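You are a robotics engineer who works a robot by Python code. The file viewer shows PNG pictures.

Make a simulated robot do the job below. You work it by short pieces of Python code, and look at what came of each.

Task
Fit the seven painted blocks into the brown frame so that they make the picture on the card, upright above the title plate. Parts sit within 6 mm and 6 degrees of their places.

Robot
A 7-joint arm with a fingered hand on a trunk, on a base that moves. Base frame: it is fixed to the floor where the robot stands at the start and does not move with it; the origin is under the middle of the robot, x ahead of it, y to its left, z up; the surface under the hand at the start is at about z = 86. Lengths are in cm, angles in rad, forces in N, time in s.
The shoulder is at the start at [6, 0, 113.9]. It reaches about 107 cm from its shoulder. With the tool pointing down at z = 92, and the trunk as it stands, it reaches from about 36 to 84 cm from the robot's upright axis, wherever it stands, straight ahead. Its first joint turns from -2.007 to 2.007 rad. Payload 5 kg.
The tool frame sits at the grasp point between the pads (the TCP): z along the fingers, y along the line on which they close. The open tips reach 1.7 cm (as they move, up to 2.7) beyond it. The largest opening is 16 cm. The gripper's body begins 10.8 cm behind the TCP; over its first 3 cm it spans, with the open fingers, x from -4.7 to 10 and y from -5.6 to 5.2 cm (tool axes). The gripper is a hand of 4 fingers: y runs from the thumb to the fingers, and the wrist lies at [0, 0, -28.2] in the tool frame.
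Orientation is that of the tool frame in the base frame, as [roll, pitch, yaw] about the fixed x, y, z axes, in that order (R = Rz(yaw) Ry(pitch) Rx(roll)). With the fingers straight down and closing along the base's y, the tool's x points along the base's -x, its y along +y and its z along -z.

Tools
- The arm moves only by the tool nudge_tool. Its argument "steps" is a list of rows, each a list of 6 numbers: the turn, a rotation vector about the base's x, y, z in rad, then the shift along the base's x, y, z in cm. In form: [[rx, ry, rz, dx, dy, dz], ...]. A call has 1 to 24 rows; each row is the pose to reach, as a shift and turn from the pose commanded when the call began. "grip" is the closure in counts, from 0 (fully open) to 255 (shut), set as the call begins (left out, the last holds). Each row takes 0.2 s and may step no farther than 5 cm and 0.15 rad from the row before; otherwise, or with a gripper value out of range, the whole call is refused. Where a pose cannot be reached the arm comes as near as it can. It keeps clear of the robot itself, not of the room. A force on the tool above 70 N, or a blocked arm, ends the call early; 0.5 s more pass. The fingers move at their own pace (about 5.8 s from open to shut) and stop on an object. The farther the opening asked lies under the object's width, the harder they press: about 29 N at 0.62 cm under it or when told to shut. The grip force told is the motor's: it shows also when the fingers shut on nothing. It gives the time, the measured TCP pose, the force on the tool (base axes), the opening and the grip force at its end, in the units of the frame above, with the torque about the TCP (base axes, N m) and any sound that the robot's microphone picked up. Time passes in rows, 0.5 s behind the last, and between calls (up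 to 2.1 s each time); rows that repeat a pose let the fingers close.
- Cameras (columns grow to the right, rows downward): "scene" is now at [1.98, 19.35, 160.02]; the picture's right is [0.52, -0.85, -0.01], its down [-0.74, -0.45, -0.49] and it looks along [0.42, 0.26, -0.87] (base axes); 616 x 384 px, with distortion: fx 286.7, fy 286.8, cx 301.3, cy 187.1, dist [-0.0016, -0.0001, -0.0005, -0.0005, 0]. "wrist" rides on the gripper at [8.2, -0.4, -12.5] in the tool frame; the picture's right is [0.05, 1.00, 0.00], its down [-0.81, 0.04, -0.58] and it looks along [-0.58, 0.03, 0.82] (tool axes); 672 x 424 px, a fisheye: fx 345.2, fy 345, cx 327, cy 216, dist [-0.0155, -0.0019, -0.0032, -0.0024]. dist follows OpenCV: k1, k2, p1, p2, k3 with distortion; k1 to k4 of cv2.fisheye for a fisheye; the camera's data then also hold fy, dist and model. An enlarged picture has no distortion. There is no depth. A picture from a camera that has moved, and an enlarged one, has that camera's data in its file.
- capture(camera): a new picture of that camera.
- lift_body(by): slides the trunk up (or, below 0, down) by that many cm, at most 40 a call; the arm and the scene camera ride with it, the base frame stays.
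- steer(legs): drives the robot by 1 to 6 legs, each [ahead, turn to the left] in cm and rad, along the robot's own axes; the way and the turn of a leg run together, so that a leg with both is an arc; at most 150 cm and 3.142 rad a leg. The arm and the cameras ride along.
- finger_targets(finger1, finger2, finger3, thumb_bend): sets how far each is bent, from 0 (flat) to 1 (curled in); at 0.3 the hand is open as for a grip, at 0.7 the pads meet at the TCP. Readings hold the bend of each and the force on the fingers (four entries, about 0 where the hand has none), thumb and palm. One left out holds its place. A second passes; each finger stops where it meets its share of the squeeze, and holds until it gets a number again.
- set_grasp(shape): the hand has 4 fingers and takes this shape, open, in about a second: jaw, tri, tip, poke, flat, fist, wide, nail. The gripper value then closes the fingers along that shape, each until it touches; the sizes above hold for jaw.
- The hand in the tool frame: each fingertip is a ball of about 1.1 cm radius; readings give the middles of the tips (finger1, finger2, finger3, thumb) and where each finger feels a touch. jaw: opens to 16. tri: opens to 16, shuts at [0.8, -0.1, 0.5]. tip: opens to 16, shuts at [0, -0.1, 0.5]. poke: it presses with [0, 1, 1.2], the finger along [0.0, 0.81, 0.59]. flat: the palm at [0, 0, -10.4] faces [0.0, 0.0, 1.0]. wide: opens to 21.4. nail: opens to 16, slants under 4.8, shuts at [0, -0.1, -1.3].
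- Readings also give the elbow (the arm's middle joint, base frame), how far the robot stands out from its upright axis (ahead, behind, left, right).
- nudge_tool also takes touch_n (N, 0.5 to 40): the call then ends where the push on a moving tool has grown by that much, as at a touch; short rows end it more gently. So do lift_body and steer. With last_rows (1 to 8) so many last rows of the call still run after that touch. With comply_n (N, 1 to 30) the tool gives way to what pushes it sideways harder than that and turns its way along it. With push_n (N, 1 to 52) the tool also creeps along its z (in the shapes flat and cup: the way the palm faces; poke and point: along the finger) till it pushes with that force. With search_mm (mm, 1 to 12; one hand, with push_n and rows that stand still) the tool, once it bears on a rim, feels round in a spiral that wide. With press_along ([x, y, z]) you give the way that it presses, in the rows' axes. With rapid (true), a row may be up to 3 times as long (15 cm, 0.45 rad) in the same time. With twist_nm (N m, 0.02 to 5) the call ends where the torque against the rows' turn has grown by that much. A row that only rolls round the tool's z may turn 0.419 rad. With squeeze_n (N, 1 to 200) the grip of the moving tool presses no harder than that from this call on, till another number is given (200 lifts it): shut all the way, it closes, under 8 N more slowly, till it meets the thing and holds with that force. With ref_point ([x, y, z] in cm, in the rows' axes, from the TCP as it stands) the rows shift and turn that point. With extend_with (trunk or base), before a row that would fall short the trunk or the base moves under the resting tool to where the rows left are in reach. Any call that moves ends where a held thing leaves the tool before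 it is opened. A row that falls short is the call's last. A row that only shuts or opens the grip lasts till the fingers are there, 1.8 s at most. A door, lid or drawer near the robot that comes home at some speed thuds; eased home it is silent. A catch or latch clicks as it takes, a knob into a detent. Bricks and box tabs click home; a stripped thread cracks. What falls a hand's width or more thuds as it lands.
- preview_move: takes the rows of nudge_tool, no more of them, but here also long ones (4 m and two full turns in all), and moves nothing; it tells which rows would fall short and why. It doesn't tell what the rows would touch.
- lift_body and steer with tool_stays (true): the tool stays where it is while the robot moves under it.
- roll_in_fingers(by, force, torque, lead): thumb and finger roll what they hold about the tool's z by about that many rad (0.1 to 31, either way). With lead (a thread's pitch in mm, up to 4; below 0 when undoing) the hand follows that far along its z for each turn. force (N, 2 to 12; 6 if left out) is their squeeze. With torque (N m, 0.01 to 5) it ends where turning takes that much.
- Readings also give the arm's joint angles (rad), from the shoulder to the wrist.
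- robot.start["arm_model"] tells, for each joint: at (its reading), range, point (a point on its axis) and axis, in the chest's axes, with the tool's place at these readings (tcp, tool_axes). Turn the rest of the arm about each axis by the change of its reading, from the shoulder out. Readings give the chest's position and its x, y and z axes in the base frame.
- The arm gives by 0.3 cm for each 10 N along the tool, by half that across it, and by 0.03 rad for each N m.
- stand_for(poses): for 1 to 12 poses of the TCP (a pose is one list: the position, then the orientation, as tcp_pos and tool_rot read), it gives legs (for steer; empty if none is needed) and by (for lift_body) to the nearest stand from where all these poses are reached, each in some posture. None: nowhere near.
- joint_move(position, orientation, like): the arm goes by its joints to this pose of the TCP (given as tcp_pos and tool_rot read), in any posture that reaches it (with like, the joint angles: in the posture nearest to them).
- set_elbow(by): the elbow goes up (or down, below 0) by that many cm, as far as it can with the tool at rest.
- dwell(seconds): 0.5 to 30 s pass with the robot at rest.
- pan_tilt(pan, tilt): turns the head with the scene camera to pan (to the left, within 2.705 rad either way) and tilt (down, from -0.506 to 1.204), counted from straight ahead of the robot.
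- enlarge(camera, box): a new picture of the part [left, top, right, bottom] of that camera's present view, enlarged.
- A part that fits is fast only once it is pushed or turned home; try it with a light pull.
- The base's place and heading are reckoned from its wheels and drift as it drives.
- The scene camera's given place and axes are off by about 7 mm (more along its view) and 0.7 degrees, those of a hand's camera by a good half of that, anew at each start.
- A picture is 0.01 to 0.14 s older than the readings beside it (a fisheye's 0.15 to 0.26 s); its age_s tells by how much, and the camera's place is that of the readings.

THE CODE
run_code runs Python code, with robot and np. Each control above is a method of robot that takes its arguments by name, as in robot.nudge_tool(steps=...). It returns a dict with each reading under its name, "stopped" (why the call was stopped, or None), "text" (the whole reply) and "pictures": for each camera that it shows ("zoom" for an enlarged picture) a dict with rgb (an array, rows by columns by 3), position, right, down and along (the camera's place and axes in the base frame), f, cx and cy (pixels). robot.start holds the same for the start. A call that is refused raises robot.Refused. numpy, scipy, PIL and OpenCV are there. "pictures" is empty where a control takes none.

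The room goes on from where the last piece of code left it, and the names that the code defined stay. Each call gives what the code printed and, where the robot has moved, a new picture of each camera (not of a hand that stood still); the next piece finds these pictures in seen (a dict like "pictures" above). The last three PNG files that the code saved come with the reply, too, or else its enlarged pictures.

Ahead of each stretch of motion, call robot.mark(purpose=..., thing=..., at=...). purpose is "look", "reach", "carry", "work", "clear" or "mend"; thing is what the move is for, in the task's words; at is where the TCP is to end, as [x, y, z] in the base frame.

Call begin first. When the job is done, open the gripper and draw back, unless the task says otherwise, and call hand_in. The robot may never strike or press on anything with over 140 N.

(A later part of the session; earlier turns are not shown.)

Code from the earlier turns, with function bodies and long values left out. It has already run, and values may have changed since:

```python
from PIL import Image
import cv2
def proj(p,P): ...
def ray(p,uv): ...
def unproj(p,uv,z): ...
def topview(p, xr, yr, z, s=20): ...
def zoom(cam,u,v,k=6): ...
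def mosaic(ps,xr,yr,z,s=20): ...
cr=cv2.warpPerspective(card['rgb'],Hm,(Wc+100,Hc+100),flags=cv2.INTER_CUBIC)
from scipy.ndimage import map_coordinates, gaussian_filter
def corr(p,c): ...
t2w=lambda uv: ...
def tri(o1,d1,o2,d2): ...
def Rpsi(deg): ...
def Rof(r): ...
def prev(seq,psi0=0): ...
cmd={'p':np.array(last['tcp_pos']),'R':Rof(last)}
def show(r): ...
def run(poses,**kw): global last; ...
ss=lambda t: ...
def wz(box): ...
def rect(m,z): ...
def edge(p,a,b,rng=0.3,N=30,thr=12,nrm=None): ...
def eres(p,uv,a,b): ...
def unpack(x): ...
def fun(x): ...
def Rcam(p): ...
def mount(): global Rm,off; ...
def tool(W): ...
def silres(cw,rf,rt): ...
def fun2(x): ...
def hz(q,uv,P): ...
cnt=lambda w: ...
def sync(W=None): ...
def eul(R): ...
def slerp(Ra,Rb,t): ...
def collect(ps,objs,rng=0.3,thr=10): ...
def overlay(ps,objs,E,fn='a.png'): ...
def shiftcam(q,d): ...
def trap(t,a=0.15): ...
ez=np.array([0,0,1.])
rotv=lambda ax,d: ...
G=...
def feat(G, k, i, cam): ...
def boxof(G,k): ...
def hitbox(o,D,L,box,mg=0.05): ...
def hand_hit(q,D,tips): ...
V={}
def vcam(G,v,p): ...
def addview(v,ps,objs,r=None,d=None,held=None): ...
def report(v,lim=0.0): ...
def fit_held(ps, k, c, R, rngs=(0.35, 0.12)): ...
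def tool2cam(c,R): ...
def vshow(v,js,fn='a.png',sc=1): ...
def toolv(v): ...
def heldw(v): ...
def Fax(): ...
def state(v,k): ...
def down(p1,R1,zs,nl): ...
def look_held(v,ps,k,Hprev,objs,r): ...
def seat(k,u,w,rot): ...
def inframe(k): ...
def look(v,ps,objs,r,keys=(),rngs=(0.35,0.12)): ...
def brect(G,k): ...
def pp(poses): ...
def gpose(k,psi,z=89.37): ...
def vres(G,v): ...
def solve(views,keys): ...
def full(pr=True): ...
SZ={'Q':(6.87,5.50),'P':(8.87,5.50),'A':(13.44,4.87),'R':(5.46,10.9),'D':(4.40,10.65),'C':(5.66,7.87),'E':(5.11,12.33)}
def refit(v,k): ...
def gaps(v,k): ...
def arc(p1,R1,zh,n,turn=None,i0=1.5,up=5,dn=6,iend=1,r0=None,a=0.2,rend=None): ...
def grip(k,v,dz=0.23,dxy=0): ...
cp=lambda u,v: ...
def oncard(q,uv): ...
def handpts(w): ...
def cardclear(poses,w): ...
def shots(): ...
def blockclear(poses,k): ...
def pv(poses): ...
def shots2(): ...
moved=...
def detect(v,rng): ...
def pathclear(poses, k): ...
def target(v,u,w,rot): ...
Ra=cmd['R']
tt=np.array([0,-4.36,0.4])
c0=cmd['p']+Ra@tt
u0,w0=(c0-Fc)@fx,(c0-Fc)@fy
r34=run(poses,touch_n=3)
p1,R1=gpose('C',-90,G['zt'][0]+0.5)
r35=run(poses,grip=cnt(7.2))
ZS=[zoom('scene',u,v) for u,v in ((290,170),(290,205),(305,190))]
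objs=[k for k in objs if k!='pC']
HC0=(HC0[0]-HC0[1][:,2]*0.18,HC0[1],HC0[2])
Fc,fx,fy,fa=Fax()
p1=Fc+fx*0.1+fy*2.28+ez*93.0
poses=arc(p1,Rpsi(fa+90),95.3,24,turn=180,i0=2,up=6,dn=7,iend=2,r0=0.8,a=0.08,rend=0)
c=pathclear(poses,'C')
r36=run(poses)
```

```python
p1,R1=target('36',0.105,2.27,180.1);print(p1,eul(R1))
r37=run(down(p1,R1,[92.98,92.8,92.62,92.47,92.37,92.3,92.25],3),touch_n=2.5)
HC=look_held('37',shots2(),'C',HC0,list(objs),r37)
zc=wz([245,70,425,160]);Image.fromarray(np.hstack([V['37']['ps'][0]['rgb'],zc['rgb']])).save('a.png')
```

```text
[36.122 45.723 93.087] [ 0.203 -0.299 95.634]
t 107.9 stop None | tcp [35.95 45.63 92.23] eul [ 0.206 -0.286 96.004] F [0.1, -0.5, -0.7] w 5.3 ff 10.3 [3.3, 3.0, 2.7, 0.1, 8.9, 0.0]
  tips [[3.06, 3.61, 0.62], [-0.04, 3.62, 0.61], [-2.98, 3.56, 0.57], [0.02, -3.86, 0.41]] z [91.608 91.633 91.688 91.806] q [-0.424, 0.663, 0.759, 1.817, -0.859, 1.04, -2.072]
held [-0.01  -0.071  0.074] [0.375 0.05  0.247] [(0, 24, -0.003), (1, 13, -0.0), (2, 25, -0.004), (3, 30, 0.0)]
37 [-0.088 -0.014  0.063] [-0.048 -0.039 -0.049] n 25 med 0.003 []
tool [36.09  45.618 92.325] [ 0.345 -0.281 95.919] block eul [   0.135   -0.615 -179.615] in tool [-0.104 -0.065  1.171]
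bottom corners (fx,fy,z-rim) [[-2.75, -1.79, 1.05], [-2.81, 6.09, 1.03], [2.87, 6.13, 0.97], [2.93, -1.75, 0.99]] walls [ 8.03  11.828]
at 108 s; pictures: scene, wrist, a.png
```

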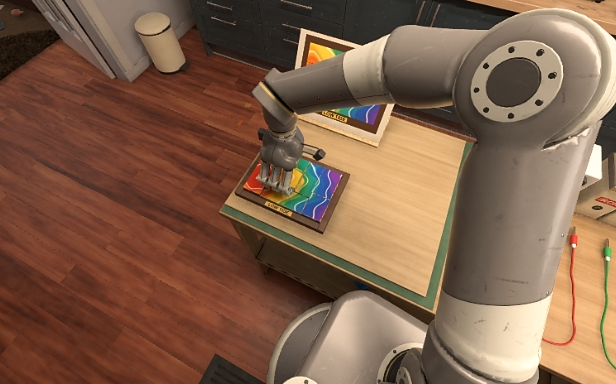

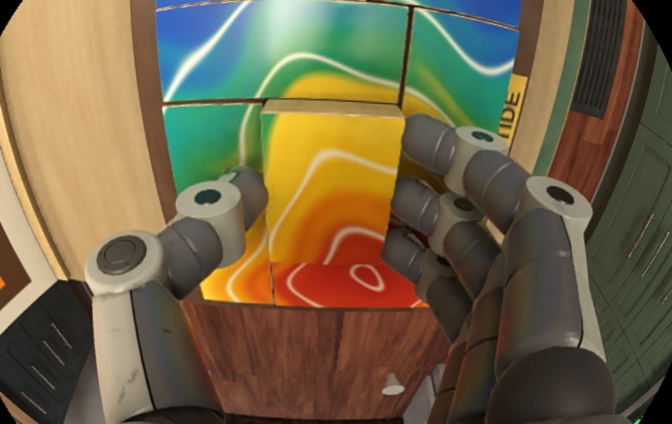

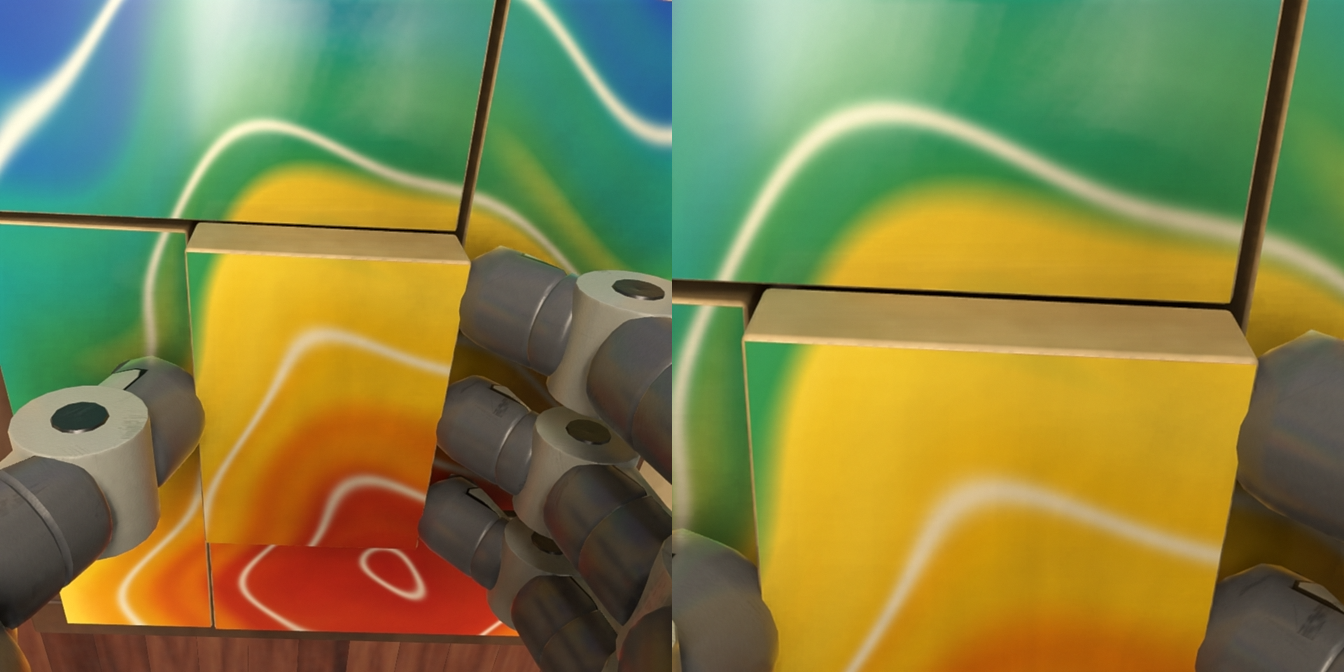

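```python
cmd['p'],cmd['R']=toolv('37');p0=cmd['p'].copy();R1=cmd['R']
r=run([(p0+(0.03*fx+0.08*fy)*s_-ez*d,R1) for s_,d in ((0.7,0.05),(1,0.1),(1,0.15))],touch_n=2.5)
look_held('38',shots2(),'C',HC0,list(objs),r);g_=gaps('38','C');print(g_)
if g_[0]>-2.88 and g_[1]<3.08 and g_[2]>-1.8 and g_[3]<6.35:
    robot.mark(purpose='clear',thing='yellow-red painted block',at=[p0[0],p0[1],100])
    r39=run([(cmd['p'],cmd['R'])],grip=cnt(6.6))
    seat('C',(g_[0]+g_[1])/2,(g_[2]+g_[3])/2,180);objs=objs+['fC']
    ps=shots2();Image.fromarray(np.hstack([ps[0]['rgb'],ps[4]['rgb']])).save('a.png')
else: vshow('38',[0,1])
```

```text
t 108.7 stop None | tcp [36.09 45.7  92.08] eul [ 0.206 -0.286 96.004] F [-0.7, 0.9, -0.8] w 5.3 ff 9.6 [3.2, 2.9, 2.7, 0.0, 8.9, 0.0]
  tips [[3.06, 3.61, 0.62], [-0.04, 3.62, 0.61], [-2.98, 3.56, 0.57], [0.02, -3.86, 0.41]] z [91.458 91.483 91.538 91.656] q [-0.426, 0.665, 0.757, 1.815, -0.86, 1.04, -2.07]
held [-0.01  -0.076  0.076] [ 0.334 -0.105  0.28 ] [(0, 24, -0.005), (1, 11, 0.0), (2, 25, -0.004), (3, 30, 0.0)]
38 [-0.026 -0.097  0.08 ] [-0.002 -0.061  0.041] n 26 med 0.005 []
tool [36.158 45.616 92.182] [ 0.319 -0.281 95.913] block eul [   0.094   -0.742 -179.588] in tool [-0.11  -0.063  1.169]
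bottom corners (fx,fy,z-rim) [[-2.69, -1.8, 0.91], [-2.75, 6.08, 0.9], [2.93, 6.12, 0.83], [2.99, -1.76, 0.84]] walls [ 8.03  11.828]
(np.float64(-2.7452562854730376), np.float64(2.990994084982736), np.float64(-1.7973237226320256), np.float64(6.123332387839886))
t 109.9 stop None | tcp [36.08 45.69 92.1 ] eul [ 0.206 -0.286 96.004] F [0.1, 0.1, -0.3] w 6.49 ff 0.1 [0.1, 0.0, 0.1, 0.0, 0.0, 0.0]
  tips [[2.98, 4.34, 0.63], [-0.02, 4.32, 0.57], [-2.99, 4.37, 0.54], [0.04, -4.47, 0.38]] z [91.471 91.546 91.591 91.704] q [-0.426, 0.665, 0.757, 1.815, -0.86, 1.04, -2.07]
at 110 s; pictures: scene, wrist, a.png
```

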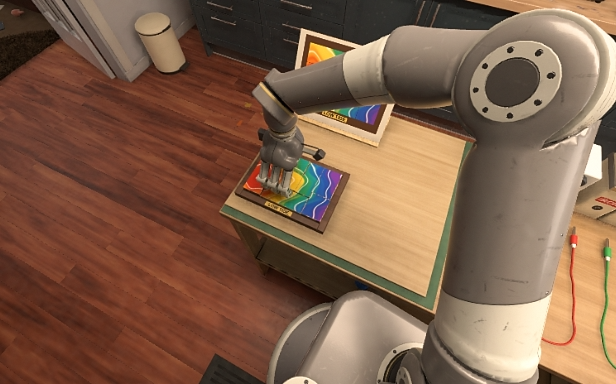

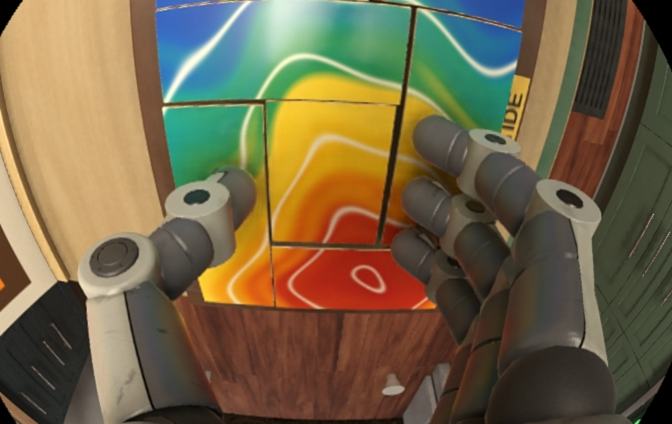

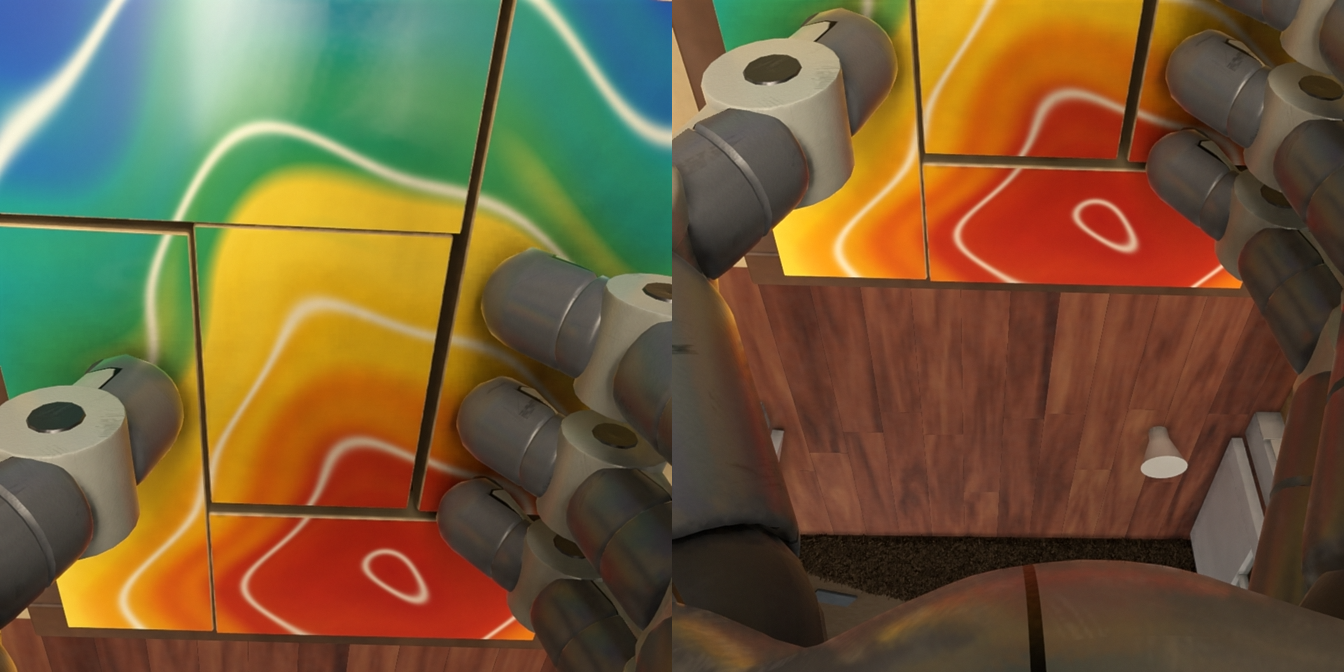

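```python
p0=cmd['p'].copy();p1=np.array([42,20,108.]);n=14;poses=[]
for i in range(1,n+1):
    p=p0+(p1-p0)*ss((i-1.5)/(n-1.5));p[2]=p0[2]+(p1[2]-p0[2])*ss(i/10);poses.append((p,cmd['R']))
pv(poses);assert min(cardclear(poses,16))>5
robot.mark(purpose='clear',thing='brown frame with the picture',at=list(p1))
r40=run(poses,grip=0)
ZS=[zoom('scene',u,v) for u,v in ((290,170),(290,205),(305,190),(275,190))]
addview('S40',ZS,list(objs),d=G['vS35']);V['S40']['k']=2
for rng in (0.3,0.12): detect('S40',rng);solve(['S40'],[])
report('S40',0.05)
# frame-aligned view at the card's scale, then match each card cell to it
Fc,fx,fy,fa=Fax();PW,PH=23.36,15.76
u,v=np.meshgrid(np.arange(1300),np.arange(925));P=Fc+fx*((462.5-v)*PH/825)[...,None]+fy*((650-u)*PW/1200)[...,None]+ez*G['zs'][0]
acc=0;cn=0
for p in ZS:
    m=proj(vcam(G,'S40',p),P).astype(np.float32);ok=(m[...,0]>1)&(m[...,0]<614)&(m[...,1]>1)&(m[...,1]<383)
    acc=acc+cv2.remap(p['rgb'],m[...,0],m[...,1],cv2.INTER_CUBIC).astype(float)*ok[...,None];cn=cn+ok
fin=(acc/np.maximum(cn,1)[...,None]).astype(np.uint8)
cells={'A':(50,50,737,308),'R':(50,308,329,875),'C':(329,308,737,608),'E':(329,608,966,875),'D':(737,50,966,608),'P':(966,50,1250,515),'Q':(966,515,1250,875)}
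ln=lambda im:(lambda g:np.float32(gaussian_filter(g,3)-gaussian_filter(g,12)))(im.min(2).astype(float))
a,b=ln(cr),ln(fin)
for k,(x0_,y0_,x1_,y1_) in cells.items():
    m=cv2.matchTemplate(b[y0_-15:y1_+15,x0_-15:x1_+15],a[y0_+25:y1_-25,x0_+25:x1_-25],cv2.TM_CCOEFF_NORMED);j,i=np.unravel_index(m.argmax(),m.shape)
    print(k,'match',round(float(m.max()),2),'offset mm',round((i-40)*PW/120,1),round((j-40)*PH/82.5,1))
Image.fromarray(cv2.resize(np.hstack([cr,fin]),None,fx=.52,fy=.52,interpolation=cv2.INTER_AREA)).save('a.png')
```

```text
every row is in reach
t 113.4 stop None | tcp [ 42.15  19.93 107.83] eul [ 0.206  0.    95.661] F [0.6, 0.4, 1.2] w 16.01 ff 0.0 [0.0, 0.0, 0.0, 0.0, 0.0, 0.1]
  tips [[3.01, 9.05, 0.56], [0.01, 9.09, 0.68], [-3.0, 9.07, 0.77], [0.04, -9.29, 0.58]] z [107.303 107.183 107.093 107.217] q [0.672, -0.002, 1.196, 2.094, -0.34, 1.223, -3.051]
S40 [ 1.437  0.473 -0.041] [-0.159  0.471  0.22 ] n 46 med 0.008 [(1, 'fP', 3, 0.09, 0.07), (3, 'fQ', 1, -0.08, -0.08)]
A match 0.94 offset mm -0.4 -1.5
R match 0.83 offset mm -1.2 -1.5
C match 0.95 offset mm 1.8 -1.1
E match 0.95 offset mm 1.6 0.8
D match 0.97 offset mm 1.4 0.4
P match 0.96 offset mm 0.6 0.4
Q match 0.99 offset mm 1.8 -0.4
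at 113 s; pictures: scene, wrist, a.png
```

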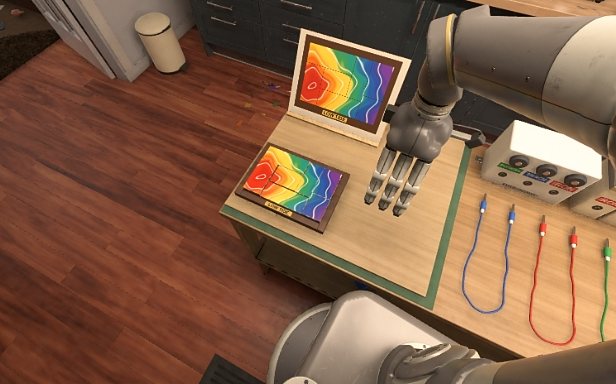

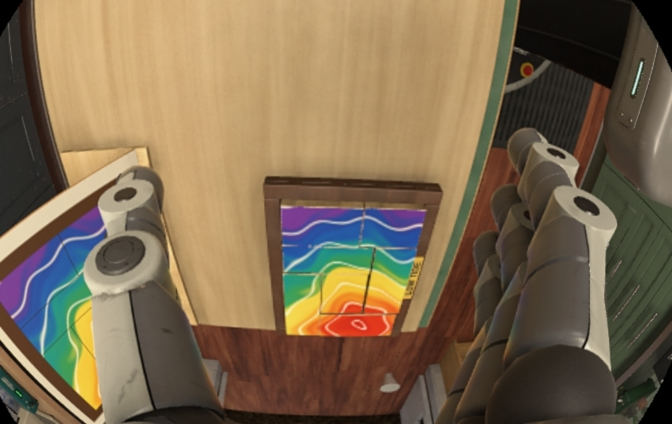

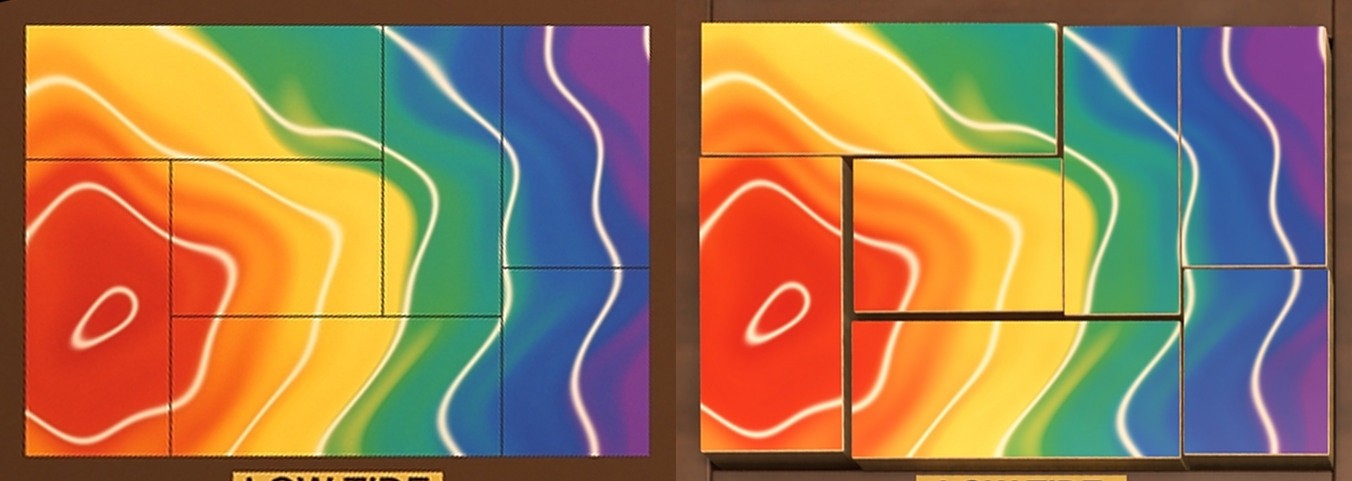

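Request:
hand_in()

```text
Handed in.
```

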